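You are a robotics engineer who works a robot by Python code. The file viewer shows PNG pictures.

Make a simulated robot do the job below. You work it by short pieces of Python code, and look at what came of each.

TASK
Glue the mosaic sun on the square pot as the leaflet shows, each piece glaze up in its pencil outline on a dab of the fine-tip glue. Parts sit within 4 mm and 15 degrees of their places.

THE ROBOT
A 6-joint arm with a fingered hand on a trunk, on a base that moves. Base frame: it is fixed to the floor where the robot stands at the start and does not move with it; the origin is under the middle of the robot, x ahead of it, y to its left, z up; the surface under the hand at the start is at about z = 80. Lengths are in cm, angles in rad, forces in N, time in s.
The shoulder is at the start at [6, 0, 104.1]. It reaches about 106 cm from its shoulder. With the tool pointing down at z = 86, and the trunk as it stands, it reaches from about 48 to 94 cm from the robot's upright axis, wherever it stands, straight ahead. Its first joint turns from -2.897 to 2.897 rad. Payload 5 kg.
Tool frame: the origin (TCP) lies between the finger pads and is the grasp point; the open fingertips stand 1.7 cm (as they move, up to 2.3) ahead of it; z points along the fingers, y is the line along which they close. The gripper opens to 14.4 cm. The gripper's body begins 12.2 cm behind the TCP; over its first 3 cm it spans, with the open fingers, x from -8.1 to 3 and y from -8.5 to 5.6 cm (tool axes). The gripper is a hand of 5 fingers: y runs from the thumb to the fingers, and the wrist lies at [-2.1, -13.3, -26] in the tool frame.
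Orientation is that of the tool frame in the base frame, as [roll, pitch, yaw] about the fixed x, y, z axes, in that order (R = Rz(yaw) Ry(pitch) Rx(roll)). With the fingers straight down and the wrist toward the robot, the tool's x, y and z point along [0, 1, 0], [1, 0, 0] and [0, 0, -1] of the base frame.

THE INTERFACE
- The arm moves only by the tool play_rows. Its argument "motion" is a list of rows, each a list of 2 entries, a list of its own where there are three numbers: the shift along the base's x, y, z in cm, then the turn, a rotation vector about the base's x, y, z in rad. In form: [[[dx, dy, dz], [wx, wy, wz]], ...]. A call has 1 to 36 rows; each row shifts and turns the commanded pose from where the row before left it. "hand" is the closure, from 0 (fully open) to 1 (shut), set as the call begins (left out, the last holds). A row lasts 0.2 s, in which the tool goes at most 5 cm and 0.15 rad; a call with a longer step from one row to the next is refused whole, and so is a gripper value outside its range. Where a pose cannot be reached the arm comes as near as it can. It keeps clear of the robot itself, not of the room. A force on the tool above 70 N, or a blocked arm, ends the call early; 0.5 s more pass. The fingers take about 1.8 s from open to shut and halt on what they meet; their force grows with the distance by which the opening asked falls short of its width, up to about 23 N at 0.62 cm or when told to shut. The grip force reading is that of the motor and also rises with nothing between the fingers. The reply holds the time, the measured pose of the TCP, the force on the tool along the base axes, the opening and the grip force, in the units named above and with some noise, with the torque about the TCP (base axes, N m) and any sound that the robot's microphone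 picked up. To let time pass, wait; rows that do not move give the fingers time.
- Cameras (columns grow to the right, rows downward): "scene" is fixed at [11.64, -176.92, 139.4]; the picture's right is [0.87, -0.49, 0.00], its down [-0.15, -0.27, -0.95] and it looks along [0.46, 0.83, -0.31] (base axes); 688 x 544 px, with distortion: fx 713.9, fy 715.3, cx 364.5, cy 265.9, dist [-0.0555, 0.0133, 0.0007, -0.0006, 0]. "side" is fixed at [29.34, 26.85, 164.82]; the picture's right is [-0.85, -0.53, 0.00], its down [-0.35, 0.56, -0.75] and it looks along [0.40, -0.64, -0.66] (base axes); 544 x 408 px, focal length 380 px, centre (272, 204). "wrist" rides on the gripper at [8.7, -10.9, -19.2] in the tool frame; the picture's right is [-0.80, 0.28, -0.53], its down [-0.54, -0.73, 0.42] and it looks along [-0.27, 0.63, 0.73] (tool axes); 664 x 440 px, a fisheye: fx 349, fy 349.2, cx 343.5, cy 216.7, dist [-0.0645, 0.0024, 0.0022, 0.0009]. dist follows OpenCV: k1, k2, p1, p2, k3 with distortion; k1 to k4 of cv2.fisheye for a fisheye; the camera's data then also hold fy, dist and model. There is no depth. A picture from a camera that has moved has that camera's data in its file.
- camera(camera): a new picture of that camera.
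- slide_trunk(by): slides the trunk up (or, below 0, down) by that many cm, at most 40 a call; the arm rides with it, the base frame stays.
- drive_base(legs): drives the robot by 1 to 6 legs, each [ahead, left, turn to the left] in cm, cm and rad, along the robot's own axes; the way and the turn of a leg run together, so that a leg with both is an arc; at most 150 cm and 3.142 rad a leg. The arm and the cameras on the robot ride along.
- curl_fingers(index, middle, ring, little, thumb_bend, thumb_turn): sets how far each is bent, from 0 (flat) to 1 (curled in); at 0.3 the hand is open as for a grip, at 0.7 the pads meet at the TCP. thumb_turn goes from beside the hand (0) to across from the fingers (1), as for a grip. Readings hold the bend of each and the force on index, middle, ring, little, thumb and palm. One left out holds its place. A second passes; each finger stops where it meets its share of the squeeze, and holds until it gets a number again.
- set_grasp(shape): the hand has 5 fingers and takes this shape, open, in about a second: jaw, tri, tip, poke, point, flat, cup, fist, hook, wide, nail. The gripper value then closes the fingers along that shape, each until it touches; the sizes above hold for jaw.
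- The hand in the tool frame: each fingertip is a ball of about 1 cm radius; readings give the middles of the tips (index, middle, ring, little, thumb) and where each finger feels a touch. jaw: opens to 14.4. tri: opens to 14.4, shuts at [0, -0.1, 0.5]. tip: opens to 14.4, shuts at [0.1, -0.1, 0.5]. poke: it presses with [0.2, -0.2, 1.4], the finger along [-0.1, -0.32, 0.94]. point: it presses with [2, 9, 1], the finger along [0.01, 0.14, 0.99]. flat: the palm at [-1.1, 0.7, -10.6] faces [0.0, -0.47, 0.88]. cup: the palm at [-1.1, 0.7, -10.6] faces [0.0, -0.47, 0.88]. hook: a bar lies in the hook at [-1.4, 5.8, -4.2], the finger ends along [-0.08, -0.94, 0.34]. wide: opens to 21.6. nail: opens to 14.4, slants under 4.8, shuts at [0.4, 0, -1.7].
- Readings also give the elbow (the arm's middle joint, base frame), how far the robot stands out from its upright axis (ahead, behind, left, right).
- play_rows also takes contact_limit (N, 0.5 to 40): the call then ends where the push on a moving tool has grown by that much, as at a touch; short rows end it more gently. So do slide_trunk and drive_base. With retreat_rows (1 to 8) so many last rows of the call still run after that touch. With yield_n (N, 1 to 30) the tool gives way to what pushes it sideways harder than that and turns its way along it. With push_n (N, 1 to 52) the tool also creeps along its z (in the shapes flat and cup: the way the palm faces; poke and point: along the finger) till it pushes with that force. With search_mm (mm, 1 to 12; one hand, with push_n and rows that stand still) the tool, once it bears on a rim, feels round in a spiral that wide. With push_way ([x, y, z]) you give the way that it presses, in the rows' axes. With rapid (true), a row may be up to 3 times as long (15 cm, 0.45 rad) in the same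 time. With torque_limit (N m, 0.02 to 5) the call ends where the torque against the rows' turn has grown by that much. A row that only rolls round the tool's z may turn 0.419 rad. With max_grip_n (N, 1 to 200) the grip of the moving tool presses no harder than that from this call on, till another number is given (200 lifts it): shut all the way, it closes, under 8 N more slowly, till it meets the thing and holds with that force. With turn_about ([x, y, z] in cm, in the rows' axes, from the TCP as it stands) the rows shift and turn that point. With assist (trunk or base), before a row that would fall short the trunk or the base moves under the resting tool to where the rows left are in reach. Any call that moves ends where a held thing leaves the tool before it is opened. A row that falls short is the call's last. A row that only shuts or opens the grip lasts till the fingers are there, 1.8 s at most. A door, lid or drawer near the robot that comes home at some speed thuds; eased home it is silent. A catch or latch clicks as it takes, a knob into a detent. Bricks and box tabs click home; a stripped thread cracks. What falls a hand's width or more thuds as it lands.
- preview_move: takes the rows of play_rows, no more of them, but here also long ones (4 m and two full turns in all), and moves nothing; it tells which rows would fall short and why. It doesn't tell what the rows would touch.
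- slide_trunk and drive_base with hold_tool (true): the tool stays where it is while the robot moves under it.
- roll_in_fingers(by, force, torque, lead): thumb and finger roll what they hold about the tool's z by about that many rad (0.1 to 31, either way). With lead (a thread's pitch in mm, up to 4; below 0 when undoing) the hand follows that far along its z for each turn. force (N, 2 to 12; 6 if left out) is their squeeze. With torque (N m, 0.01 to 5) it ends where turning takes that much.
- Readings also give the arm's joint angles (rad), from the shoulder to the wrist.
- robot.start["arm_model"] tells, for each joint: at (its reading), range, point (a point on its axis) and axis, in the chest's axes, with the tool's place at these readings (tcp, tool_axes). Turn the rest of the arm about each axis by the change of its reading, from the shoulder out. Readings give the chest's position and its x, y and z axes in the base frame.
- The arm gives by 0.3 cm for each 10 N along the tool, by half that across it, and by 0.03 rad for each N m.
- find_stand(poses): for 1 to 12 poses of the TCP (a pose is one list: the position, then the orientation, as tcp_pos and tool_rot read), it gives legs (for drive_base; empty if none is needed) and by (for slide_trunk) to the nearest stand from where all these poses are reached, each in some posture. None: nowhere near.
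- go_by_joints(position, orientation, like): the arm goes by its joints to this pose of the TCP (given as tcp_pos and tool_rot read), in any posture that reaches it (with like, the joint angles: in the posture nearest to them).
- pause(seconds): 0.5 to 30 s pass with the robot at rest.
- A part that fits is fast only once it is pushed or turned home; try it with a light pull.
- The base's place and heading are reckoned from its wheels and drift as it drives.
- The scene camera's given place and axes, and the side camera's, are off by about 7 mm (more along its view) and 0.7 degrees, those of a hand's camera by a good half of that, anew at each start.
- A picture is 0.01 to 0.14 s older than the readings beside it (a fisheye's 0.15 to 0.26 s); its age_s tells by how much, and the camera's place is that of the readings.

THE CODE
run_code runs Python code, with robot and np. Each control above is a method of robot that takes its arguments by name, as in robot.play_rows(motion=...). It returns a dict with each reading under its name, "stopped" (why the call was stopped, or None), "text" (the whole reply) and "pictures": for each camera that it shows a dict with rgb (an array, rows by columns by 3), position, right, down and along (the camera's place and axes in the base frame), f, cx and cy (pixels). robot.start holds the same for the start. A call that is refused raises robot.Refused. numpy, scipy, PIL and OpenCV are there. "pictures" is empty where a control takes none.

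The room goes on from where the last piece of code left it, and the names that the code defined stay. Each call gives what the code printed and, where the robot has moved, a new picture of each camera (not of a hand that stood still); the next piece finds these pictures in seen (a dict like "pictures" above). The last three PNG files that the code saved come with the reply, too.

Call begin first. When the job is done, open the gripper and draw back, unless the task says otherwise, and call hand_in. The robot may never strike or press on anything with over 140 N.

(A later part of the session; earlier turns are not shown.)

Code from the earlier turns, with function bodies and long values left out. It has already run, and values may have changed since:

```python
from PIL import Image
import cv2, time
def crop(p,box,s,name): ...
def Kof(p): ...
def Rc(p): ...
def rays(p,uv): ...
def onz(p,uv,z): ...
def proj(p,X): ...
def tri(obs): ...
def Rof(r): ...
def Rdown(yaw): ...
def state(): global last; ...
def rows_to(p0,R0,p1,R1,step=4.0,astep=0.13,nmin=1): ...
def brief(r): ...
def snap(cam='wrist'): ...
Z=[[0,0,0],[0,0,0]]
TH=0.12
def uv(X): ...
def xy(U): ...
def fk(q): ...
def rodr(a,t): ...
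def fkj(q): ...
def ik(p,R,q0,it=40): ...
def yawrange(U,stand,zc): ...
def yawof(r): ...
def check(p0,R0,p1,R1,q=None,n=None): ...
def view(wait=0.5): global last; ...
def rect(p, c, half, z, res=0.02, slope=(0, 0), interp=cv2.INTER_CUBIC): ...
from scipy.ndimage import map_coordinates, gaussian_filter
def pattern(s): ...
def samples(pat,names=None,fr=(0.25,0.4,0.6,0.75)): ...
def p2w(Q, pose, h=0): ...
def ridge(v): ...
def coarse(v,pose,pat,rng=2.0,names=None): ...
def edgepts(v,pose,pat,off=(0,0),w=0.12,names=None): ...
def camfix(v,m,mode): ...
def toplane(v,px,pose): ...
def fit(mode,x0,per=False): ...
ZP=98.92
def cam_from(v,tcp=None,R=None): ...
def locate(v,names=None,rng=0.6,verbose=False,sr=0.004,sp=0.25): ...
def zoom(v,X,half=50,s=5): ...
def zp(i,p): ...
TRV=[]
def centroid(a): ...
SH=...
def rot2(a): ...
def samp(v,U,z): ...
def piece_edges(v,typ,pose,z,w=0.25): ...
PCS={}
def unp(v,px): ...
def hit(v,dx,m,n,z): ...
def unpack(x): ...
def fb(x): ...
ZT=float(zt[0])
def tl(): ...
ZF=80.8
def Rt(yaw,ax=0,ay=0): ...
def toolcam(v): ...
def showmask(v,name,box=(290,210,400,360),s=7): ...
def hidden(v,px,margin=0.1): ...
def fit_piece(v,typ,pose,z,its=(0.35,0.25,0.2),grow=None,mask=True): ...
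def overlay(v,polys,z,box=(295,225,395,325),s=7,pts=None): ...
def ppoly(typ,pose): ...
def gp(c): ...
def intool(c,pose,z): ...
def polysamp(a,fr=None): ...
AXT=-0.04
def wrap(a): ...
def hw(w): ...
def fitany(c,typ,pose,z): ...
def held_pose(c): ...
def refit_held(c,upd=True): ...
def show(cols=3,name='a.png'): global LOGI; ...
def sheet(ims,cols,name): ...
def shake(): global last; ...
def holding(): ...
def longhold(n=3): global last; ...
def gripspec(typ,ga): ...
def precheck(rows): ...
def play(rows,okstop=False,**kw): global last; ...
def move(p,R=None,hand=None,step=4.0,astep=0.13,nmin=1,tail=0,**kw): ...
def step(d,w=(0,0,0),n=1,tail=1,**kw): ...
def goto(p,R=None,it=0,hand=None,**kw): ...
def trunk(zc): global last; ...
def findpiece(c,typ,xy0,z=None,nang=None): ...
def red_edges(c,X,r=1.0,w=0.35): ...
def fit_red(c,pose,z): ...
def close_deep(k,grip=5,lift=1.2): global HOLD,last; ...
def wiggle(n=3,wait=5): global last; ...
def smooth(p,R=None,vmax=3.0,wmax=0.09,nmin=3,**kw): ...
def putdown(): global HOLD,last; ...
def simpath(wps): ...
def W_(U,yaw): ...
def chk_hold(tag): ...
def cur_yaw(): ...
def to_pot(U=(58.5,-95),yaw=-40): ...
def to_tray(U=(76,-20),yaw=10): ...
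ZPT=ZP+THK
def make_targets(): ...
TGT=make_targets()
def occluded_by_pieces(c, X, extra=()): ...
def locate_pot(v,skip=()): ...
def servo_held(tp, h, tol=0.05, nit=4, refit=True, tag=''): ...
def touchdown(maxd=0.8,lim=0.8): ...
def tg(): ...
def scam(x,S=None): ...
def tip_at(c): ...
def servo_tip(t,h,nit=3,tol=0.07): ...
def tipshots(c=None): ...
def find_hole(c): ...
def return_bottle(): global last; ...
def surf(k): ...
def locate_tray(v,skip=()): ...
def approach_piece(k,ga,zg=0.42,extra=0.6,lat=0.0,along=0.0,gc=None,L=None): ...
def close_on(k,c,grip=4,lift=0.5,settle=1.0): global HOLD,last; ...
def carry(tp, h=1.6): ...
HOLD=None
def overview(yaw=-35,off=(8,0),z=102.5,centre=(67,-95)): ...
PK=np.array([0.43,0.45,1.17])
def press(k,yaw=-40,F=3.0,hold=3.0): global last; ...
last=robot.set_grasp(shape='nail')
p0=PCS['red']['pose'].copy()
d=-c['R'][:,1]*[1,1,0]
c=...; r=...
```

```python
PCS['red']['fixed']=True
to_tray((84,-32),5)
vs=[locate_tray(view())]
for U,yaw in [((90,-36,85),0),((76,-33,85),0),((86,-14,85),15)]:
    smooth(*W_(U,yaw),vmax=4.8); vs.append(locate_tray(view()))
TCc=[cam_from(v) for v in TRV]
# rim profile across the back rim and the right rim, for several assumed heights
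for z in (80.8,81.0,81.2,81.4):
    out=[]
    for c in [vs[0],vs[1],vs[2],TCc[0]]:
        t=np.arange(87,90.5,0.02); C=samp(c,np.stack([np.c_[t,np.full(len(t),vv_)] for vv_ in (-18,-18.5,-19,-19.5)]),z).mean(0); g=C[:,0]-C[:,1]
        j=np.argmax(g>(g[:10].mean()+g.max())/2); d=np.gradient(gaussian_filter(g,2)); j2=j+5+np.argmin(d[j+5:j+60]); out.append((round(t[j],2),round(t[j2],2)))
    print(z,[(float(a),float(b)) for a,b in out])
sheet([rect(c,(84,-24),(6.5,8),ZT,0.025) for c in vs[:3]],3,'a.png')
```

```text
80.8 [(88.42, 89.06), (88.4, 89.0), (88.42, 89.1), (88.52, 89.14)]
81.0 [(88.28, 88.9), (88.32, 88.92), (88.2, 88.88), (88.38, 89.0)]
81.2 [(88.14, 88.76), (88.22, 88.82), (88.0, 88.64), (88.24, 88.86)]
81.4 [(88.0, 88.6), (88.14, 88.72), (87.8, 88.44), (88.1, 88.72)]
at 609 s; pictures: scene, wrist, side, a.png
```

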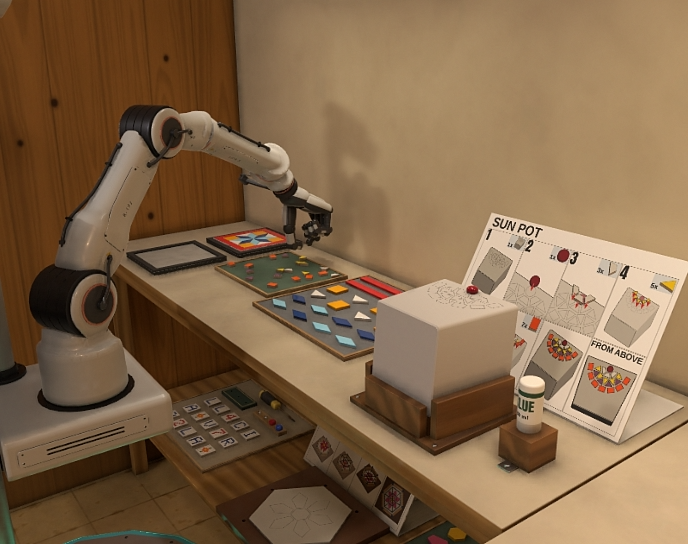

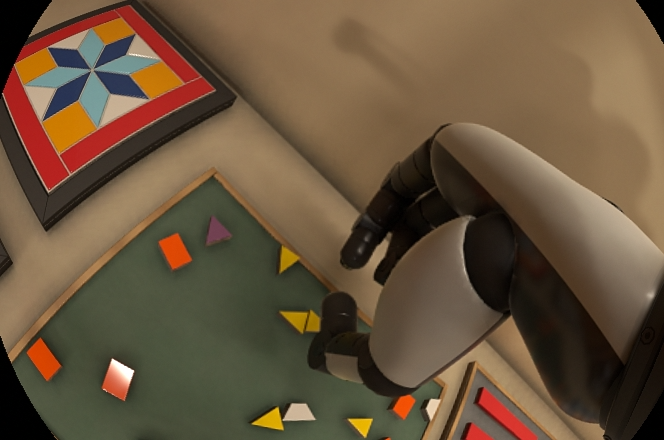

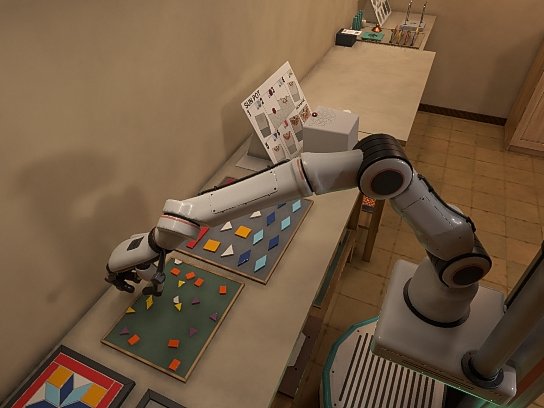

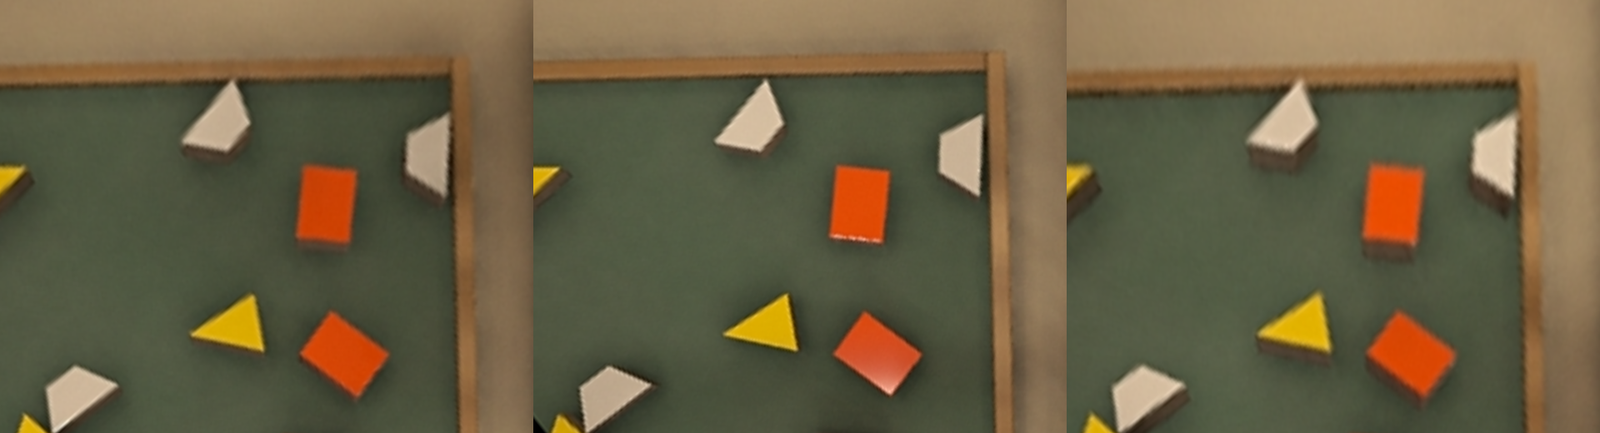

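```python
def clearance(k,ga,extra=0.4,lat=0.0,zg=0.42,pose=None,sf=None):
    # smallest gap (cm) between the fingers' undersides and other pieces' tops; <0 means a touch
    pc=PCS[k]; pose=pc['pose'] if pose is None else pose; sf=sf or pc['surf']; gc,L=gripspec(pc['t'],ga); a=pose[2]+ga
    ey=np.array([np.cos(a),np.sin(a)]); ex=np.array([-ey[1],ey[0]]); c0=pose[:2]+rot2(pose[2])@gc+lat*ex; g=(L+extra+0.5)/2; worst=(9,None)
    for kk,o in PCS.items():
        if kk==k or o['surf']!=sf or o.get('gone'): continue
        if np.linalg.norm(o['pose'][:2]-c0)>7: continue
        pl=ppoly(o['t'],o['pose']); pts=np.vstack([pl+f*(np.roll(pl,-1,0)-pl) for f in np.linspace(0,1,10)]+[o['pose'][None,:2]])-c0
        hh=np.full(len(pts),0.72)
        if o['t']=='R': hh[-1]=1.2
        for p,h0 in zip(pts,hh):
            y=p@ey; x=p@ex; d=abs(y)-g
            if y<0: x+=0.2*max(0,d-0.7)
            if abs(y)<L/2-0.1 or abs(x)>1.1: continue
            h=zg+(0.2*max(d,0) if y>0 else max(0,0.27*(d-0.7)))
            if abs(x)>0.6: h+=0.1+1.1-np.sqrt(1.21-x*x)
            if h-h0<worst[0]: worst=(round(h-h0,2),kk)
    return worst
def refresh(c,keys=None,verbose=False):
    for k,pc in PCS.items():
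        if pc['surf']!='tray' or pc.get('gone') or (keys and k not in keys): continue
        r=fit_piece(c,pc['t'],pc['pose'],ZT)
        if r and r['frac']>0.85 and r['rms']<0.025:
            if verbose or np.linalg.norm(r['pose'][:2]-pc['pose'][:2])>0.15: print(k,r['pose']-pc['pose'])
            pc['pose']=r['pose']
refresh(vs[0]); 
for k,ga in [('o_d',np.pi/2),('w_b',0),('w_r',0),('w_r',np.pi),('w_c',np.pi)]: print(k,round(np.degrees(wrap(PCS[k]['pose'][2]+ga))),clearance(k,ga,0.3,0.3))
c=approach_piece('o_d',np.pi/2,extra=0.3,lat=0.3)
close_on('o_d',c,lift=0.4)
show()
```

```text
o_d -6 (np.float64(-0.02), 'o_e')
w_b 50 (np.float64(-0.0), 'o_d')
w_r -92 (np.float64(0.04), 'o_d')
w_r 88 (np.float64(-0.08), 'o_d')
w_c 37 (np.float64(0.23), 'y_e')
[ 87.04 -15.58  80.58] [3.105 0.002 1.582] None ff 0.0 3.0 touch [None, [-0.16, -3.83, -1.18]] tips [0.38, 2.29, -1.56] [0.21, -2.29, -1.85] w 2.4 g 0.0
Traceback (most recent call last):
  File "code67", line 29, in <module>
    c=approach_piece('o_d',np.pi/2,extra=0.3,lat=0.3)
  File "code60", line 32, in approach_piece
    if max(last['finger forces'])>1.0: tl(); step((0,0,1),n=2); raise RuntimeError('finger touches something')
                                                                ^^^^^^^^^^^^^^^^^^^^^^^^^^^^^^^^^^^^^^^^^^^^^^
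RuntimeError: finger touches something
at 614 s; pictures: scene, wrist, side
```

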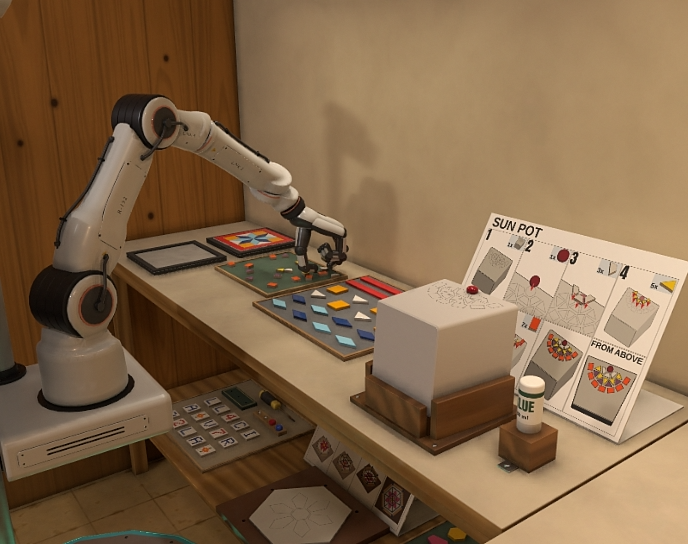

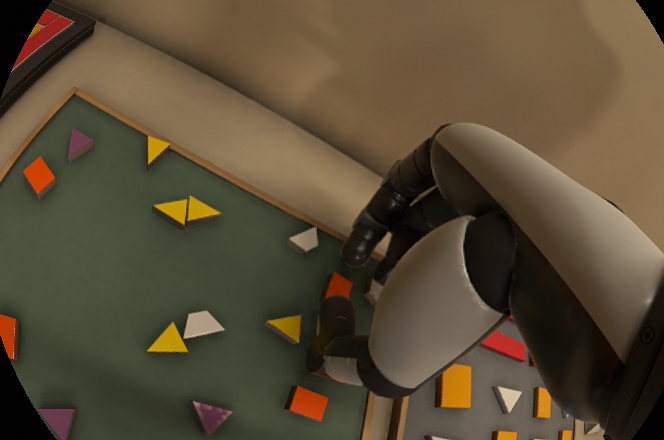

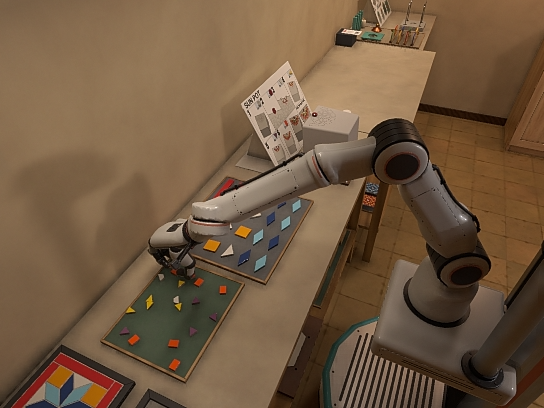

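```python
step((0,0,3),n=2); LOGI=[]
ZT=81.5; THK=ZT-ZF; ZPT=ZP+THK
allv=[cam_from(v) for v in TRV]; newv=[cam_from(v) for v in vs]
for k,pc in PCS.items():
    if pc['surf']!='tray': continue
    rs=[fit_piece(c,pc['t'],pc['pose'],ZT) for c in (newv if k in ('y_e','y_c','y_b','w_c','o_g') else newv+allv)]
    rs=[r['pose'] for r in rs if r and r['frac']>0.85 and r['rms']<0.025]
    if rs: print(k,len(rs),np.median(rs,0)-pc['pose']); pc['pose']=np.median(rs,0)
def traymap(name='a.png',c=None):
    s=28; im=np.full((28*s,32*s,3),235,np.uint8)
    def P_(U): return np.c_[(-1-U[:,1])*s,(91-U[:,0])*s]
    cv2.polylines(im,[P_(np.array([[88.2,-2.9],[88.5,-29.6],[66,-30],[65.7,-3.2]])).astype(np.int32)],True,(0,0,0),1)
    for u in range(65,91,5): cv2.putText(im,str(u),(2,(91-u)*s),0,0.5,(0,0,0))
    for v_ in range(-5,-31,-5): cv2.putText(im,str(v_),((-1-v_)*s-10,14),0,0.5,(0,0,0))
    for k,pc in PCS.items():
        if pc['surf']!='tray' or pc.get('gone'): continue
        col={'W':(160,160,160),'Y':(230,190,0),'P':(130,60,130),'O':(240,90,0),'R':(200,0,0)}[pc['t']]
        cv2.fillPoly(im,[P_(ppoly(pc['t'],pc['pose'])).astype(np.int32)],col); p=P_(pc['pose'][None,:2])[0].astype(int)
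        cv2.putText(im,f"{k} {np.degrees(wrap(pc['pose'][2])):.0f}",(p[0]-30,p[1]+48),0,0.45,(0,0,0))
    Image.fromarray(im).save(name)
traymap()
```

```text
w_c 4 [-0.01  -0.01  -0.002]
w_b 6 [-0.033 -0.007 -0.004]
w_r 6 [-0.026  0.003 -0.001]
y_a 11 [-0.043 -0.034 -0.002]
y_b 3 [-0.032 -0.022 -0.003]
y_c 3 [-0.03  -0.025 -0.   ]
y_d 7 [-0.021 -0.003 -0.003]
y_e 2 [-0.056 -0.004 -0.004]
p_a 2 [-0.073 -0.037  0.   ]
p_b 6 [-0.024 -0.033  0.003]
o_a 12 [-0.029 -0.001  0.002]
o_b 9 [-0.032 -0.037  0.001]
o_c 8 [-0.004 -0.05  -0.002]
o_d 5 [-0.031  0.     0.   ]
o_e 5 [-0.019 -0.003 -0.004]
o_f 6 [-0.033 -0.003 -0.001]
at 615 s; pictures: scene, wrist, side, a.png
```

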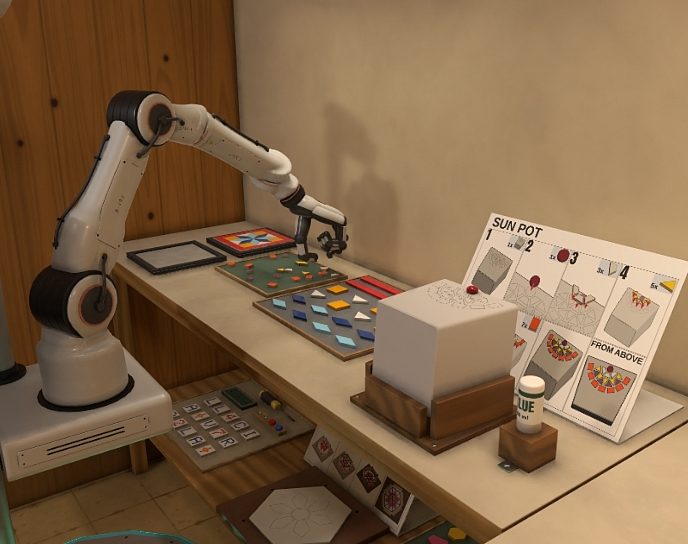

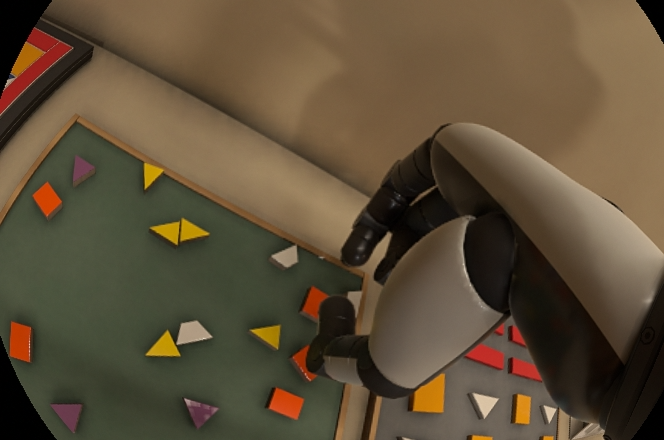

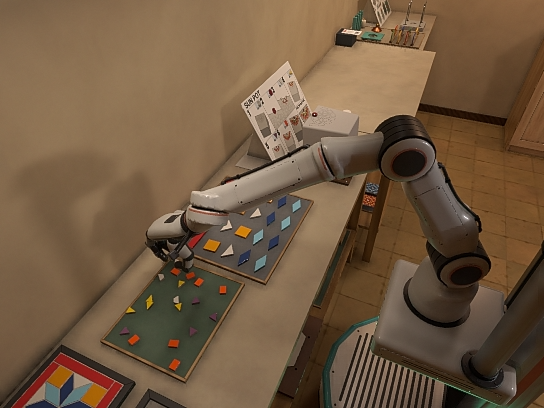

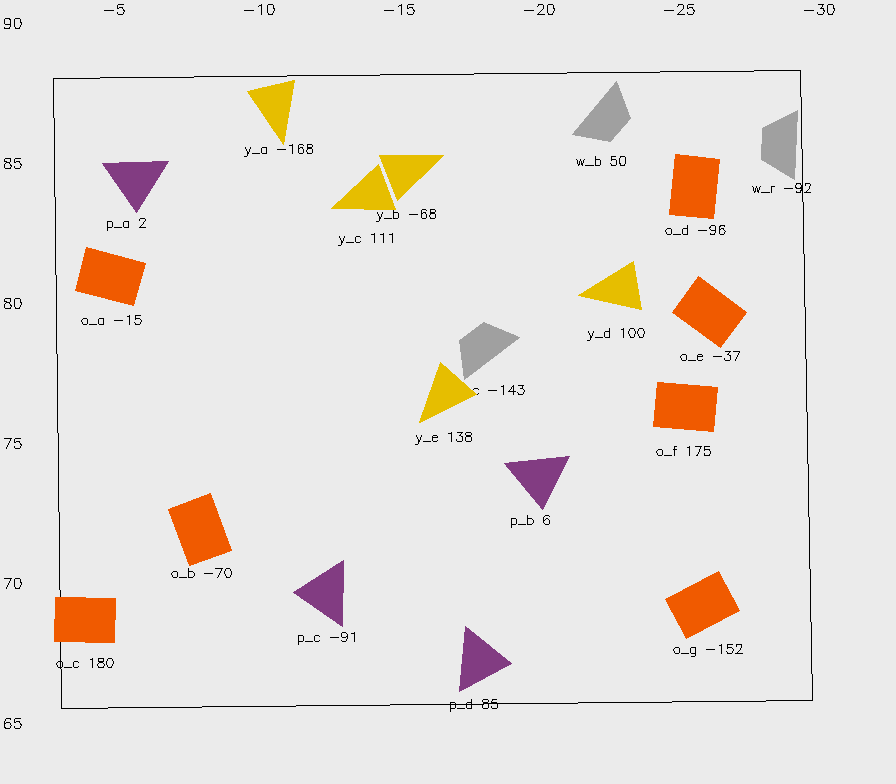

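```python
def push(a,b,yaw=10,h=1.36):
    global last
    if last['shape']!='poke':
        if last['tcp_pos'][2]<85: move(np.r_[last['tcp_pos'][:2],85.5],nmin=2)
        last=robot.set_grasp(shape='poke')
    R=Rdown(TH+np.radians(yaw)); tipo=np.array([0.34,0.1,0.45])
    smooth(xy([a[0],a[1],ZF+3.3])-R@tipo,R,vmax=4.8,wmax=0.14)
    c=locate_tray(view()); tipo=np.array(last['fingertips'][0]); step(xy([a[0],a[1],ZF+h+0.8])-(c['tcp']+c['R']@tipo),n=2,tail=0)
    step((0,0,-0.8),n=4,tail=0,contact_limit=2)
    d=np.r_[np.array(b,float)-a,0]; step(xy(d),n=int(np.linalg.norm(d)/0.3),tail=0,contact_limit=3,okstop=True)
    if last['stopped']: print('push stopped'); tl()
    step(xy(-d/np.linalg.norm(d)*0.3)+[0,0,0.3],tail=0); step((0,0,2.5),n=2,tail=0)
def color_blobs(c,typ,centre,half=4,z=None):
    z=ZT if z is None else z; im=rect(c,centre,half,z,0.05).astype(float); r,g,b=im[...,0],im[...,1],im[...,2]
    m={'O':(r>1.9*g)&(r>90),'Y':(r>2.5*b+20)&(g>0.6*r)&(g<0.95*r),'P':(r>1.35*g)&(b>1.05*g),'W':(r>115)&(b>0.62*r)&(g<r)&(g>0.8*r)}[typ]
    m=cv2.morphologyEx(m.astype(np.uint8),cv2.MORPH_OPEN,np.ones((3,3),np.uint8)); n,lab,st,cen=cv2.connectedComponentsWithStats(m)
    return [(np.array([centre[0]+half-(cen[i][1]+.5)*.05,centre[1]+half-(cen[i][0]+.5)*.05]),round(st[i,4]*.0025,2)) for i in range(1,n) if 0.8<st[i,4]*.0025<6]
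def refind(k,near,yaw=10,z=85.0):
    R=Rt(TH+np.radians(yaw)); p=xy([near[0],near[1],0])-R@np.array([8,-3,0]); p[2]=z; smooth(p,R,vmax=4.8,wmax=0.14)
    c=locate_tray(view(),[k]); bl=color_blobs(c,PCS[k]['t'],near); bl.sort(key=lambda b:np.linalg.norm(b[0]-near)); print(bl)
    r=findpiece(c,PCS[k]['t'],bl[0][0]); print(k,r['pose'],round(r['frac'],2),round(r['rms'],3)); PCS[k]['pose']=r['pose']; return c
push((84.25,-27.75),(83.5,-22.0))
last=robot.set_grasp(shape='nail'); play([Z]*2,hand=hw(2.0))
c=refind('o_d',(83.5,-20.2)); refresh(c); traymap()
```

```text
[(array([ 85.107, -20.793]), np.float64(3.64))]
o_d [ 85.109 -20.785   1.077] 1.0 0.005
at 633 s; pictures: scene, wrist, side, a.png
```

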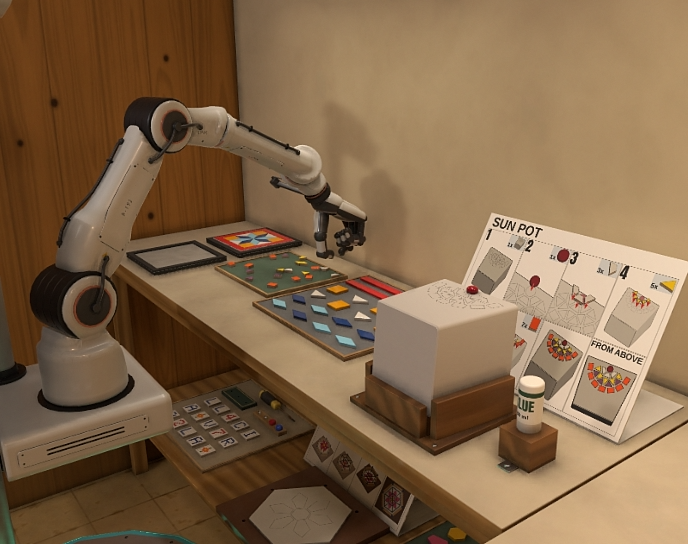

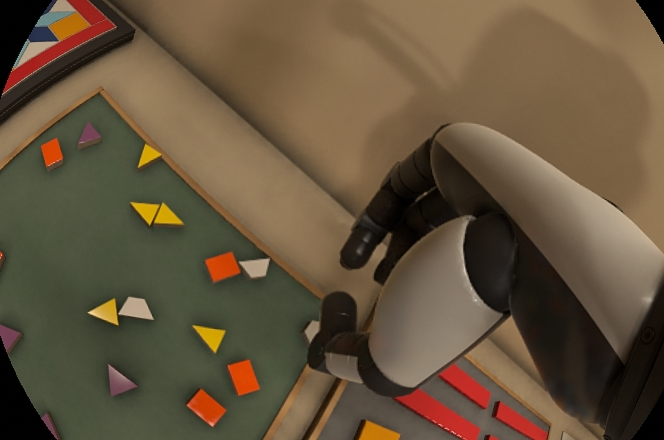

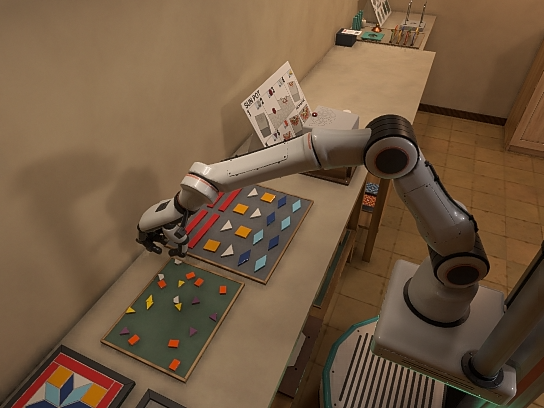

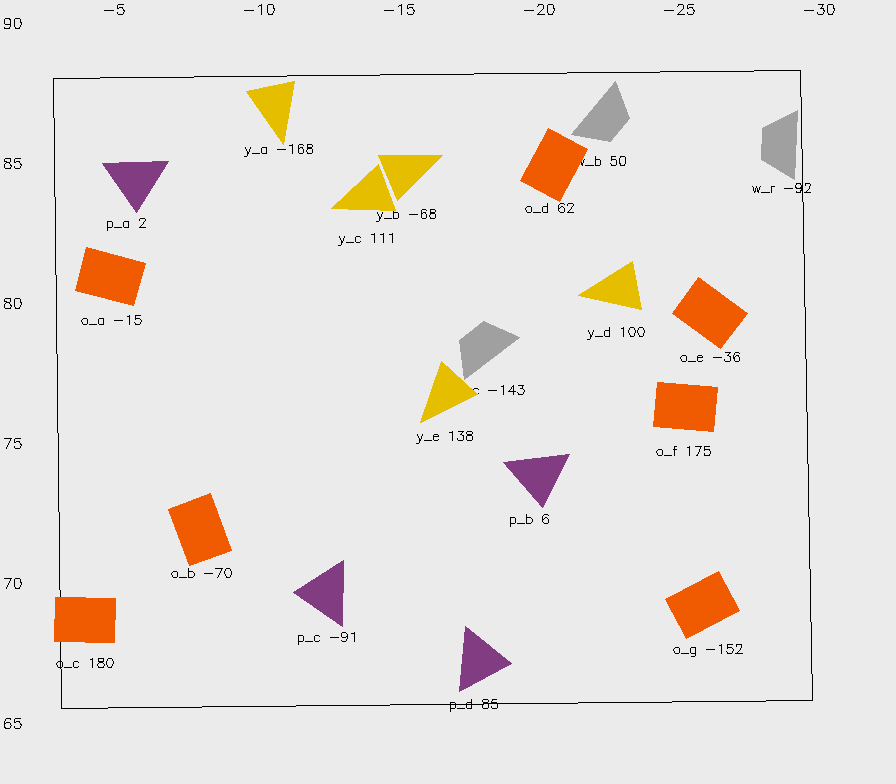

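```python
print(clearance('w_c',np.pi,0.3,0.2),clearance('w_b',0,0.3,0.2))
c=approach_piece('w_c',np.pi,extra=0.4,lat=0.2)
if close_on('w_c',c,lift=0.4):
    for i in range(3):
        last=robot.pause(seconds=4); tl()
        if not holding(): break
        refit_held(cam_from(view()))
show()
```

```text
(np.float64(0.38), 'y_e') (9, None)
approach w_c it 2 err [ 0.006 -0.014 -0.044] frac 0.49 n 5 pose [ 78.597 -18.255  -2.511]
before [ 0.137 -0.228 -0.84  -1.562]
[80.46 -8.57 80.62] [ 3.104 -0.004  2.331] [0.05, 0.19, 0.45] ff 4.6 4.6 touch [[0.17, 0.48, -0.81], [-0.09, -0.64, -0.82]] tips [0.59, 1.2, -1.46] [0.29, -1.51, -1.75] w 0.5 g 4.5
[80.61 -8.53 80.94] [3.097 0.002 2.333] [0.11, 0.24, -0.12] ff 4.7 4.6 touch [[-0.06, 0.43, -0.69], [-0.25, -0.71, -0.66]] tips [0.59, 1.2, -1.46] [0.29, -1.51, -1.75] w 0.49 g 3.8
no fit
[80.61 -8.53 80.94] [3.097 0.002 2.333] [-0.01, 0.09, -0.07] ff 4.6 4.6 touch [[-0.12, 0.55, -0.67], [-0.17, -0.77, -0.67]] tips [0.59, 1.2, -1.46] [0.29, -1.51, -1.75] w 0.49 g 4.0
no fit
[80.61 -8.53 80.94] [3.097 0.002 2.333] [0.13, 0.06, -0.07] ff 4.5 4.6 touch [[-0.07, 0.51, -0.74], [-0.14, -0.72, -0.7]] tips [0.59, 1.2, -1.46] [0.29, -1.51, -1.75] w 0.49 g 4.3
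no fit
[80.61 -8.53 80.94] [3.095 0.001 2.332] [0.0, 0.1, 0.07] ff 4.6 4.5 touch [[-0.07, 0.49, -0.68], [-0.14, -0.74, -0.7]] tips [0.59, 1.2, -1.46] [0.29, -1.51, -1.75] w 0.49 g 3.5
no fit
at 656 s; pictures: scene, wrist, side, a.png
```

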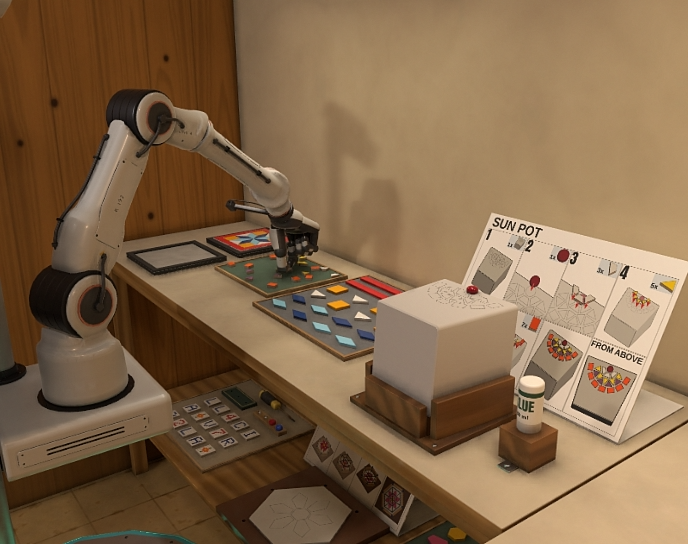

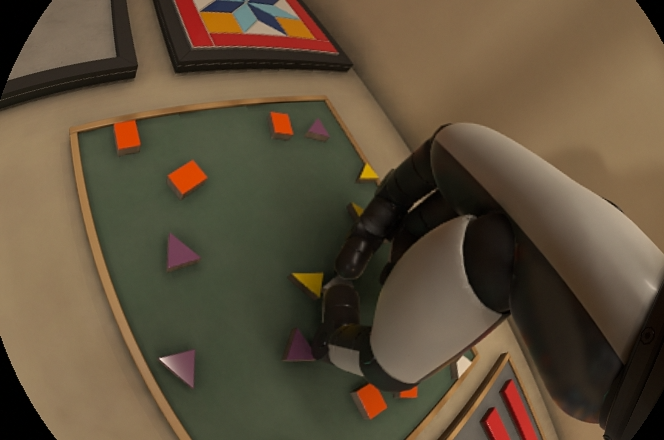

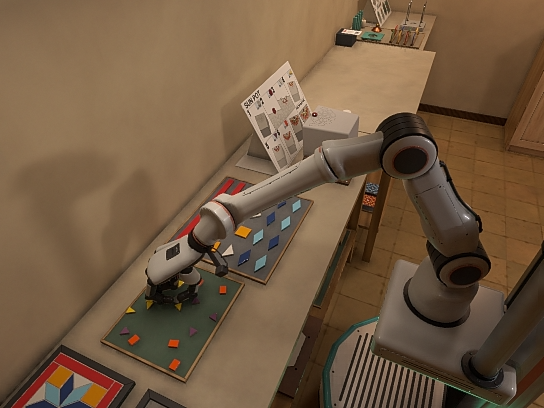

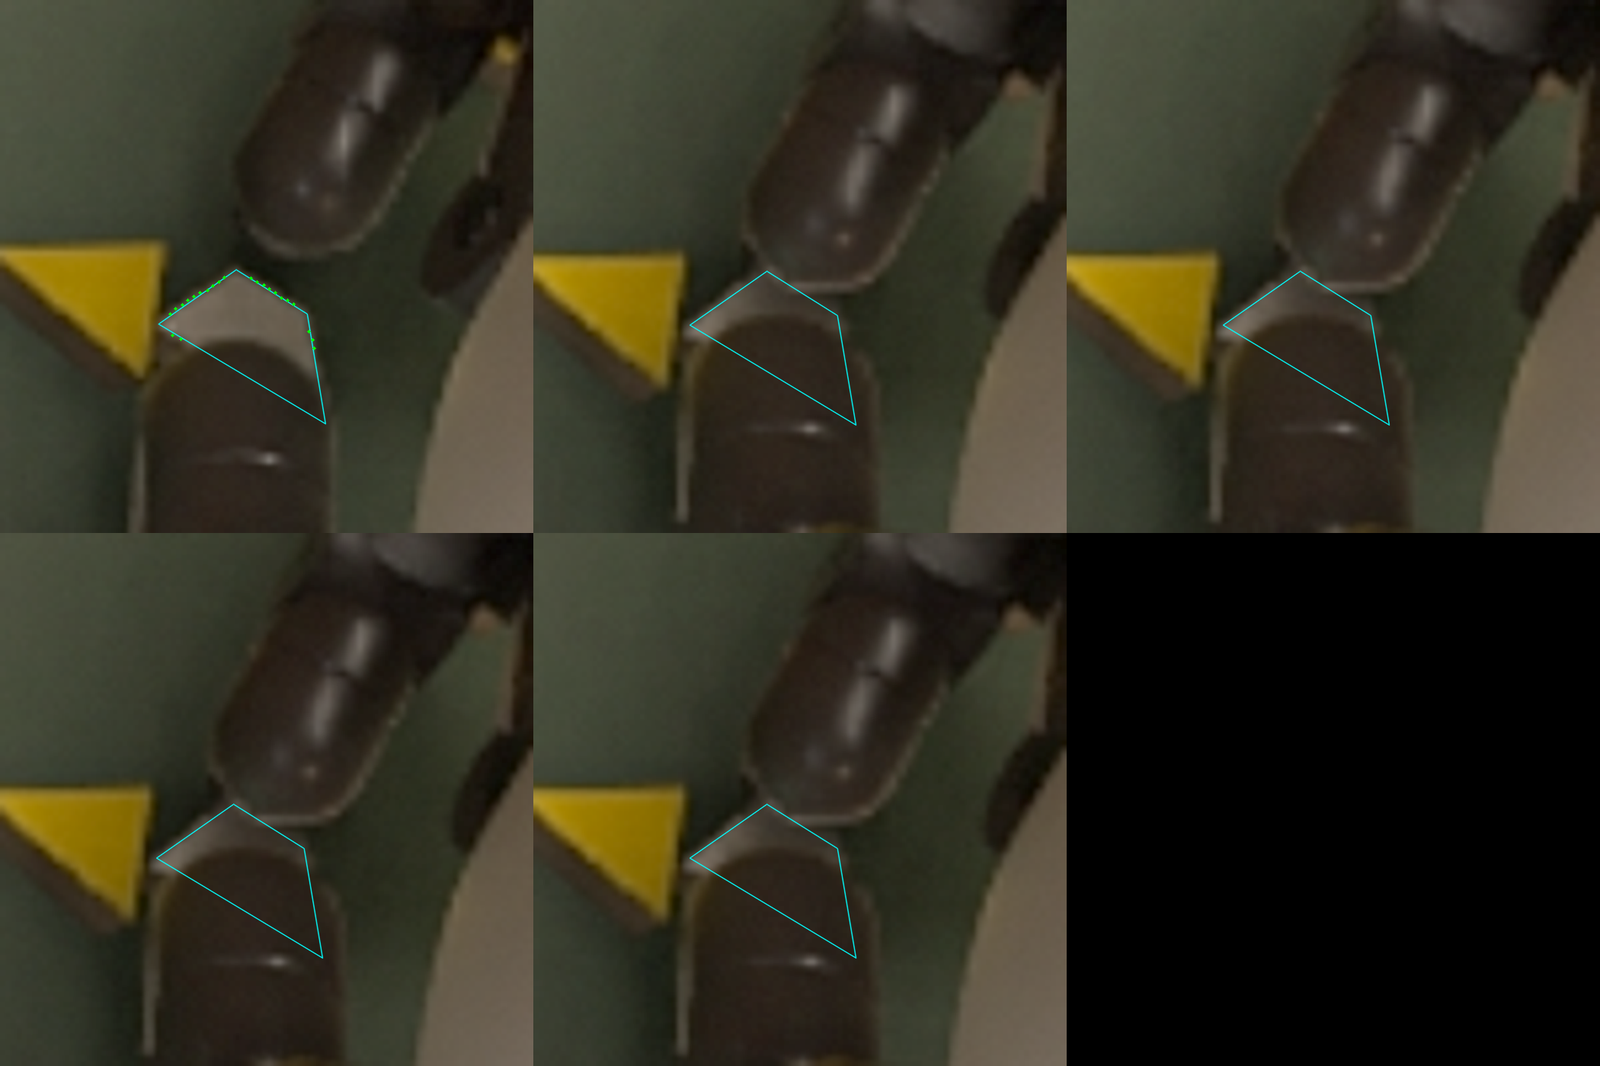

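```python
LOGI=[]
def holding(): return last['finger forces'][0]>0.6 and last['finger forces'][4]>0.6 and last['width']>0.2
def touch_mean(n=4):
    global last
    T=[]
    for i in range(n):
        last=robot.play_rows(motion=[Z])
        t=last.get('touch')
        if t and t[0] is not None and t[4] is not None: T.append([t[0],t[4]])
    return np.mean(T,0)
print(touch_mean(),HOLD)
to_pot((59,-95),-20)
tp=np.array([59,-95,np.pi+np.radians(-10)])
carry(tp,1.0); c=servo_held(tp,0.45,refit=False,tag='hover'); pose,z=held_pose(c); print(touch_mean())
LOGI.append(overlay(c,[ppoly('W',pose)],z))
play([Z]*3,hand=hw(last['width']+0.8)); k=HOLD['k']; HOLD=None
c=locate_pot(view()); LOGI.append(overlay(c,[ppoly('W',pose)],ZPT))
step((0,0,2),n=3)
WV=[]
for yaw,off in [(-20,(8,-6)),(-60,(8,2)),(0,(7,3)),(-90,(8,-2))]:
    c=overview(yaw,off,centre=(61,-95)); WV.append(c)
sheet([rect(c,(59,-95),2.5,ZPT,0.0125) for c in WV],4,'b.png'); show(); print(pose)
```

```text
[[-0.11   0.482 -0.682]
 [-0.172 -0.71  -0.713]] {'k': 'w_c', 't': 'W', 'p': array([ 0.137, -0.228, -0.78 ]), 'a': np.float64(-1.5616605705451534)}
hover servo it 1 err [0.013 0.009 0.038] -0.2 n (146, 0) hold [ 0.137 -0.228 -0.78 ] -1.562
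[[-0.105  0.492 -0.67 ]
 [-0.207 -0.71  -0.705]]
[ 58.987 -95.009   2.97 ]
at 690 s; pictures: scene, wrist, side, b.png, a.png
```

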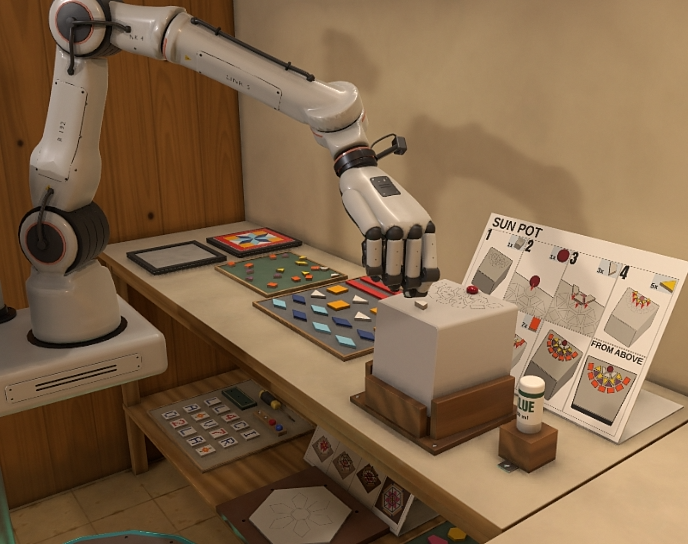

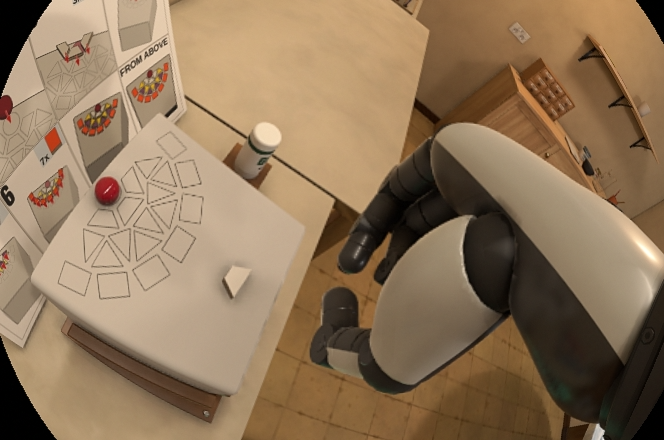

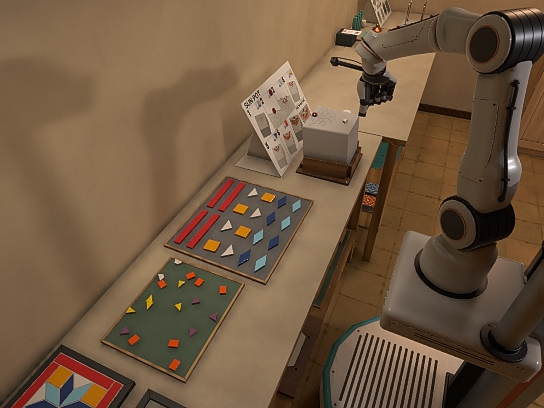

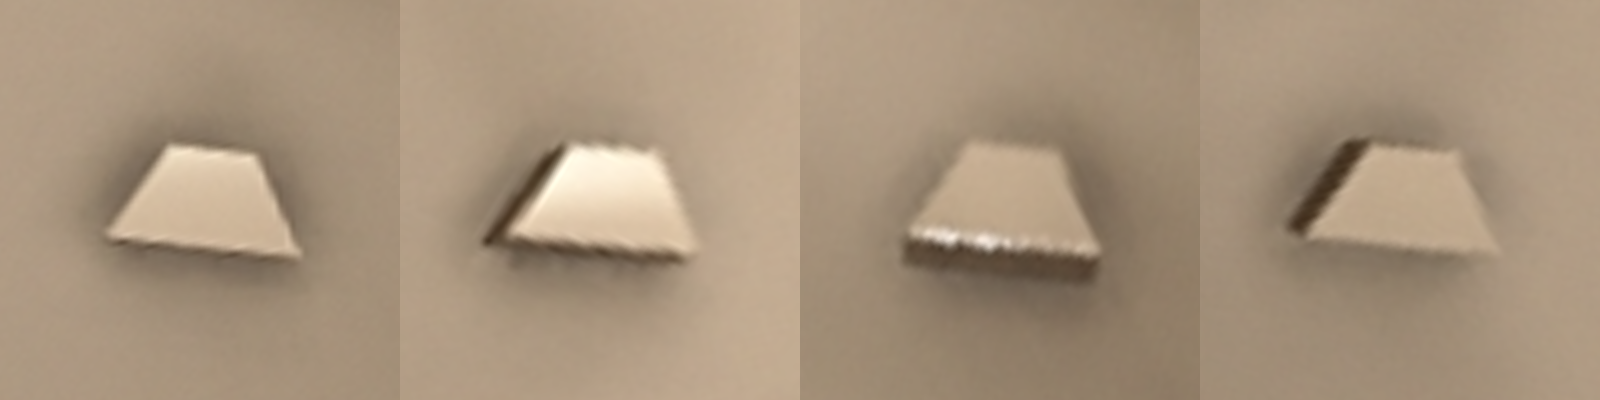

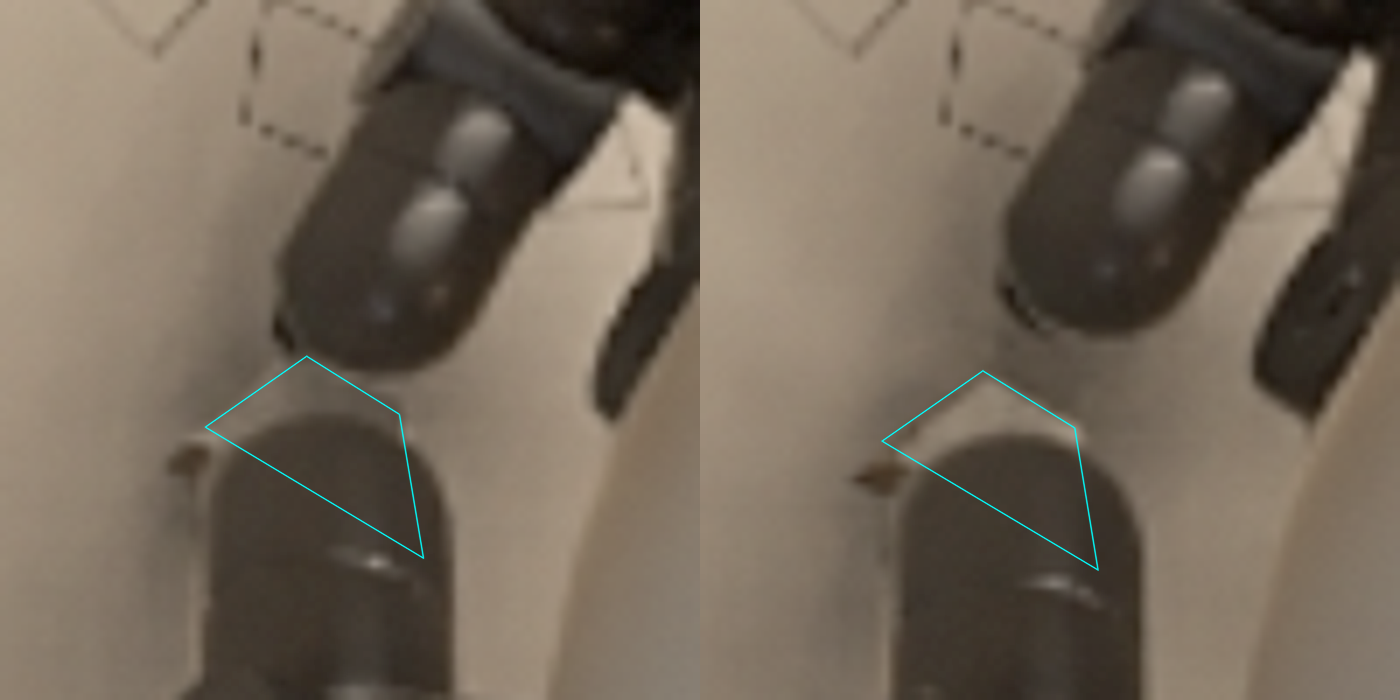

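```python
from scipy.optimize import minimize
def fit_white(c,pose,z,rng=0.3,arng=0.2):
    Q,N,E=polysamp(SH['W']); g=np.log(gaussian_filter(c['rgb'].astype(float).mean(2),0.5)+8); pose=np.array(pose,float)
    Qw=Q@rot2(pose[2]).T+pose[:2]; vis=~hidden(c,proj(c,xy(np.c_[Qw,np.full(len(Qw),z)])),0.25)
    if vis.sum()<8: return None
    Q,N=Q[vis],N[vis]
    def sc(Ps):
        Ps=np.atleast_2d(Ps); cs,sn=np.cos(Ps[:,2])[:,None],np.sin(Ps[:,2])[:,None]; out=[]
        for o in (-0.07,0.05):
            A=Q+o*N; U=np.stack([cs*A[:,0]-sn*A[:,1]+Ps[:,:1],sn*A[:,0]+cs*A[:,1]+Ps[:,1:2],np.full((len(Ps),len(A)),z)],-1)
            px=proj(c,xy(U.reshape(-1,3))); out.append(map_coordinates(g,[px[:,1],px[:,0]],order=1).reshape(len(Ps),-1))
        d=out[0]-out[1]; return (np.sign(d)*np.sqrt(np.abs(d)+0.002)).mean(1)
    t=np.arange(-rng,rng+1e-6,0.05); a=np.arange(-arng,arng+1e-6,0.05); Ps=pose+np.array([(i,j,k) for i in t for j in t for k in a]); p=Ps[sc(Ps).argmax()]
    t=np.arange(-0.05,0.051,0.0125); Ps=p+np.array([(i,j,k) for i in t for j in t for k in t]); s_=sc(Ps); p=Ps[s_.argmax()]
    return dict(pose=p,frac=vis.mean(),rms=0.01 if s_.max()>0.2 else 0.05,score=s_.max(),px=np.zeros((0,2)),ok=np.zeros(0,bool),ne=len(set(E[vis])))
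for z in (ZPT-0.08,ZPT,ZPT+0.08):
    rs=[fit_white(c,pose,z) for c in WV]; P_=np.array([r['pose'] for r in rs]); print(round(z-ZP,2),P_.mean(0)-pose,P_.std(0),[round(r['score'],2) for r in rs])
rs=[fit_white(c,pose,ZPT) for c in WV]; print(np.array([r['pose'] for r in rs]))
PCS['w_c'].update(pose=np.mean([r['pose'] for r in rs],0),surf='pot',gone=False,lm=False)
```

```text
0.62 [-0.031 -0.097  0.069] [0.006 0.01  0.006] [np.float64(0.66), np.float64(0.65), np.float64(0.55), np.float64(0.53)]
0.7 [-0.047 -0.072  0.072] [0.01  0.014 0.01 ] [np.float64(0.66), np.float64(0.65), np.float64(0.56), np.float64(0.54)]
0.78 [-0.059 -0.053  0.069] [0.032 0.022 0.006] [np.float64(0.66), np.float64(0.66), np.float64(0.56), np.float64(0.54)]
[[ 58.937 -95.084   3.033]
 [ 58.949 -95.084   3.033]
 [ 58.924 -95.097   3.058]
 [ 58.949 -95.059   3.045]]
at 690 s; pictures: none, as the robot has not moved
```

```python
THK=0.67; ZT=ZF+THK; ZPT=ZP+THK
def reachq(U,yaw,zc):
    C=np.array(last['chest axes']).T; c=np.array(last['chest position']).copy(); c[2]=zc
    p=xy(U); a0=np.arctan2(p[1]-c[1],p[0]-c[0])-TH; q=np.array([-a0,0.3,0,1.5,0,0.8,0.]); q,e=ik(C.T@(p-c),C.T@Rt(TH+a0,AXT),q,80)
    for a in np.linspace(a0,np.radians(yaw),15): q,e=ik(C.T@(p-c),C.T@Rt(TH+a,AXT),q)
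    return round(e,2),round(q[3],2),round(q[5],2)
for n,t in TGT.items():
    if n=='R': continue
    ya_=[np.degrees(wrap(t[2]+g+0.9))-np.degrees(0.9) for g in (0,np.pi)]
    print(n,t[:2],[(round(y),[tuple(map(float,reachq([t[0],t[1],101],y,zc))) for zc in (108,116)]) for y in ya_])
```

```text
W1 [ 68.978 -93.228] [(121, [(43.65, 0.45, 2.86), (40.12, 0.45, 2.86)]), (-59, [(0.0, 1.69, 0.61), (0.0, 1.77, 0.44)])]
W2 [ 67.997 -95.015] [(-179, [(61.94, 0.63, 2.86), (56.76, 0.63, 2.72)]), (1, [(0.0, 1.43, 1.05), (0.0, 1.51, 0.91)])]
W3 [ 69.057 -96.757] [(-119, [(0.0, 1.14, 1.62), (0.0, 1.24, 1.46)]), (61, [(22.33, 0.45, 2.86), (10.66, 0.45, 2.36)])]
Y1 [ 68.76 -91.36] [(109, [(37.58, 0.45, 2.86), (33.43, 0.45, 2.86)]), (-71, [(0.0, 1.7, 0.78), (0.0, 1.78, 0.63)])]
Y2 [ 66.883 -92.793] [(-215, [(50.16, 0.45, 2.86), (46.77, 0.45, 2.86)]), (-35, [(0.0, 1.75, 0.52), (0.0, 1.83, 0.33)])]
Y3 [ 66.205 -95.056] [(-179, [(61.3, 0.72, 2.86), (52.1, 0.79, 2.53)]), (1, [(0.0, 1.47, 1.06), (0.0, 1.55, 0.92)])]
Y4 [ 66.984 -97.285] [(-143, [(0.0, 0.84, 2.09), (0.0, 0.96, 1.89)]), (37, [(0.0, 0.86, 1.8), (0.0, 0.98, 1.63)])]
Y5 [ 68.924 -98.633] [(-107, [(0.0, 1.25, 1.38), (0.0, 1.34, 1.24)]), (73, [(48.15, 0.45, 2.86), (35.66, 0.45, 2.86)])]
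P1 [ 67.185 -91.222] [(127, [(42.35, 0.45, 2.86), (38.69, 0.45, 2.86)]), (-53, [(0.02, 1.8, 0.53), (0.0, 1.88, 0.34)])]
P2 [ 65.524 -93.615] [(-197, [(55.56, 0.61, 2.86), (53.03, 0.59, 2.86)]), (-17, [(0.02, 1.68, 0.74), (0.01, 1.76, 0.59)])]
P3 [ 65.59  -96.526] [(-161, [(0.0, 0.57, 2.55), (0.01, 0.75, 2.25)]), (19, [(0.0, 1.23, 1.41), (0.0, 1.32, 1.27)])]
P4 [ 67.356 -98.842] [(-125, [(0.0, 1.08, 1.7), (0.0, 1.18, 1.54)]), (55, [(17.41, 0.45, 2.59), (5.45, 0.45, 2.22)])]
O1 [ 68.36  -88.658] [(105, [(29.84, 0.45, 2.86), (26.31, 0.45, 2.86)]), (-75, [(0.0, 1.74, 0.87), (0.0, 1.82, 0.72)])]
O2 [ 65.806 -89.991] [(-230, [(41.66, 0.49, 2.86), (38.22, 0.48, 2.86)]), (-50, [(0.01, 1.86, 0.49), (0.02, 1.94, 0.29)])]
O3 [ 64.075 -92.293] [(-204, [(51.89, 0.66, 2.86), (49.39, 0.65, 2.86)]), (-24, [(0.01, 1.79, 0.62), (0.01, 1.87, 0.46)])]
O4 [ 63.503 -95.117] [(-179, [(57.04, 0.86, 2.69), (0.0, 0.63, 2.58)]), (1, [(0.0, 1.53, 1.07), (0.0, 1.62, 0.93)])]
O5 [ 64.202 -97.911] [(-153, [(0.01, 0.8, 2.24), (0.0, 0.93, 2.03)]), (27, [(0.0, 1.11, 1.59), (0.0, 1.2, 1.43)])]
O6 [  66.035 -100.133] [(-128, [(0.0, 1.05, 1.73), (0.0, 1.15, 1.57)]), (52, [(14.41, 0.45, 2.49), (2.14, 0.45, 2.15)])]
O7 [  68.645 -101.35 ] [(-102, [(0.0, 1.23, 1.29), (0.0, 1.32, 1.15)]), (78, [(50.13, 0.45, 2.86), (45.7, 0.45, 2.86)])]
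at 690 s; pictures: none, as the robot has not moved
```

```python
def fitany(c,typ,pose,z):
    if typ=='R': return fit_red(c,pose,z)
    if typ=='W' and z>90: return fit_white(c,pose,z,rng=0.2,arng=0.15)
    return fit_piece(c,typ,pose,z)
def close_on(k,c,grip=4,lift=0.5,settle=1.0):
    global last,HOLD
    pc=PCS[k]; it=intool(c,pc['pose'],surf(k)[1]); HOLD=dict(k=k,t=pc['t'],p=it[:3].copy(),a=it[3],pre=it.copy()); print('before',it)
    play([Z]*3,hand=1.0,max_grip_n=grip,okstop=True)
    step((0,0,lift),n=6,tail=0,okstop=True)
    if holding(): c=cam_from(view(settle))
    tl()
    if not holding():
        print('LOST'); play([Z]*3,hand=hw(2.8)); step((0,0,1.0),n=2); HOLD=None; return False
    if HOLD['p'][2]<-0.76: HOLD['p'][2]=-0.76
    HOLD['touch']=touch_mean(); print('touch',HOLD['touch'].ravel())
    if pc['t']!='W': refit_held(c)
    else: pose,z=held_pose(c); LOGI.append(overlay(c,[ppoly('W',pose)],z))
    pc['gone']=True; return holding()
def measure(k,near=None,views=((-30,(8,-3)),(-70,(8,0)))):
    pc=PCS[k]; pose=pc['pose'] if near is None else np.array(near); ps=[]
    for yaw,off in views:
        c=overview(yaw,off,centre=pose[:2])
        r=fit_white(c,pose,ZPT,0.4,0.3) if pc['t']=='W' else fit_piece(c,pc['t'],pose,ZPT,its=(0.45,0.35,0.25,0.2))
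        if r is not None and r['frac']>0.7 and r['rms']<0.035: ps.append(r['pose'])
        else: print('poor fit',None if r is None else (r['frac'],r['rms']))
    if ps: pc['pose']=np.mean(ps,0)
    pc.update(surf='pot',gone=False,lm=pc['t']!='W'); return c,np.array(ps)
def release(extra=0.8):
    global HOLD
    play([Z]*3,hand=hw(last['width']+extra)); HOLD=None; step((0,0,1.8),n=3,tail=0)
def toolerr(c,pose,landed):
    d=c['R'].T@xy(np.r_[landed[:2]-pose[:2],0]); return np.r_[d[:2],np.degrees(wrap(landed[2]-pose[2]))]
to_tray((84,-24),30)
c=approach_piece('w_b',0,extra=0.4,lat=0.2)
close_on('w_b',c,lift=0.4); show()
```

```text
approach w_b it 2 err [ 0.019 -0.086  0.028] frac 0.74 n 14 pose [ 86.792 -22.627   0.873]
before [ 0.087 -0.121 -0.877  1.572]
[ 89.07 -12.12  80.92] [3.1   0.002 2.564] [-0.01, -0.07, -0.17] ff 2.8 2.8 touch [[-0.16, 0.53, -0.73], [-0.21, -0.65, -0.78]] tips [0.38, 1.32, -1.47] [0.32, -1.5, -1.73] w 0.52 g 3.9
touch [-0.085  0.552 -0.688 -0.222 -0.645 -0.703]
at 710 s; pictures: scene, wrist, side, a.png
```

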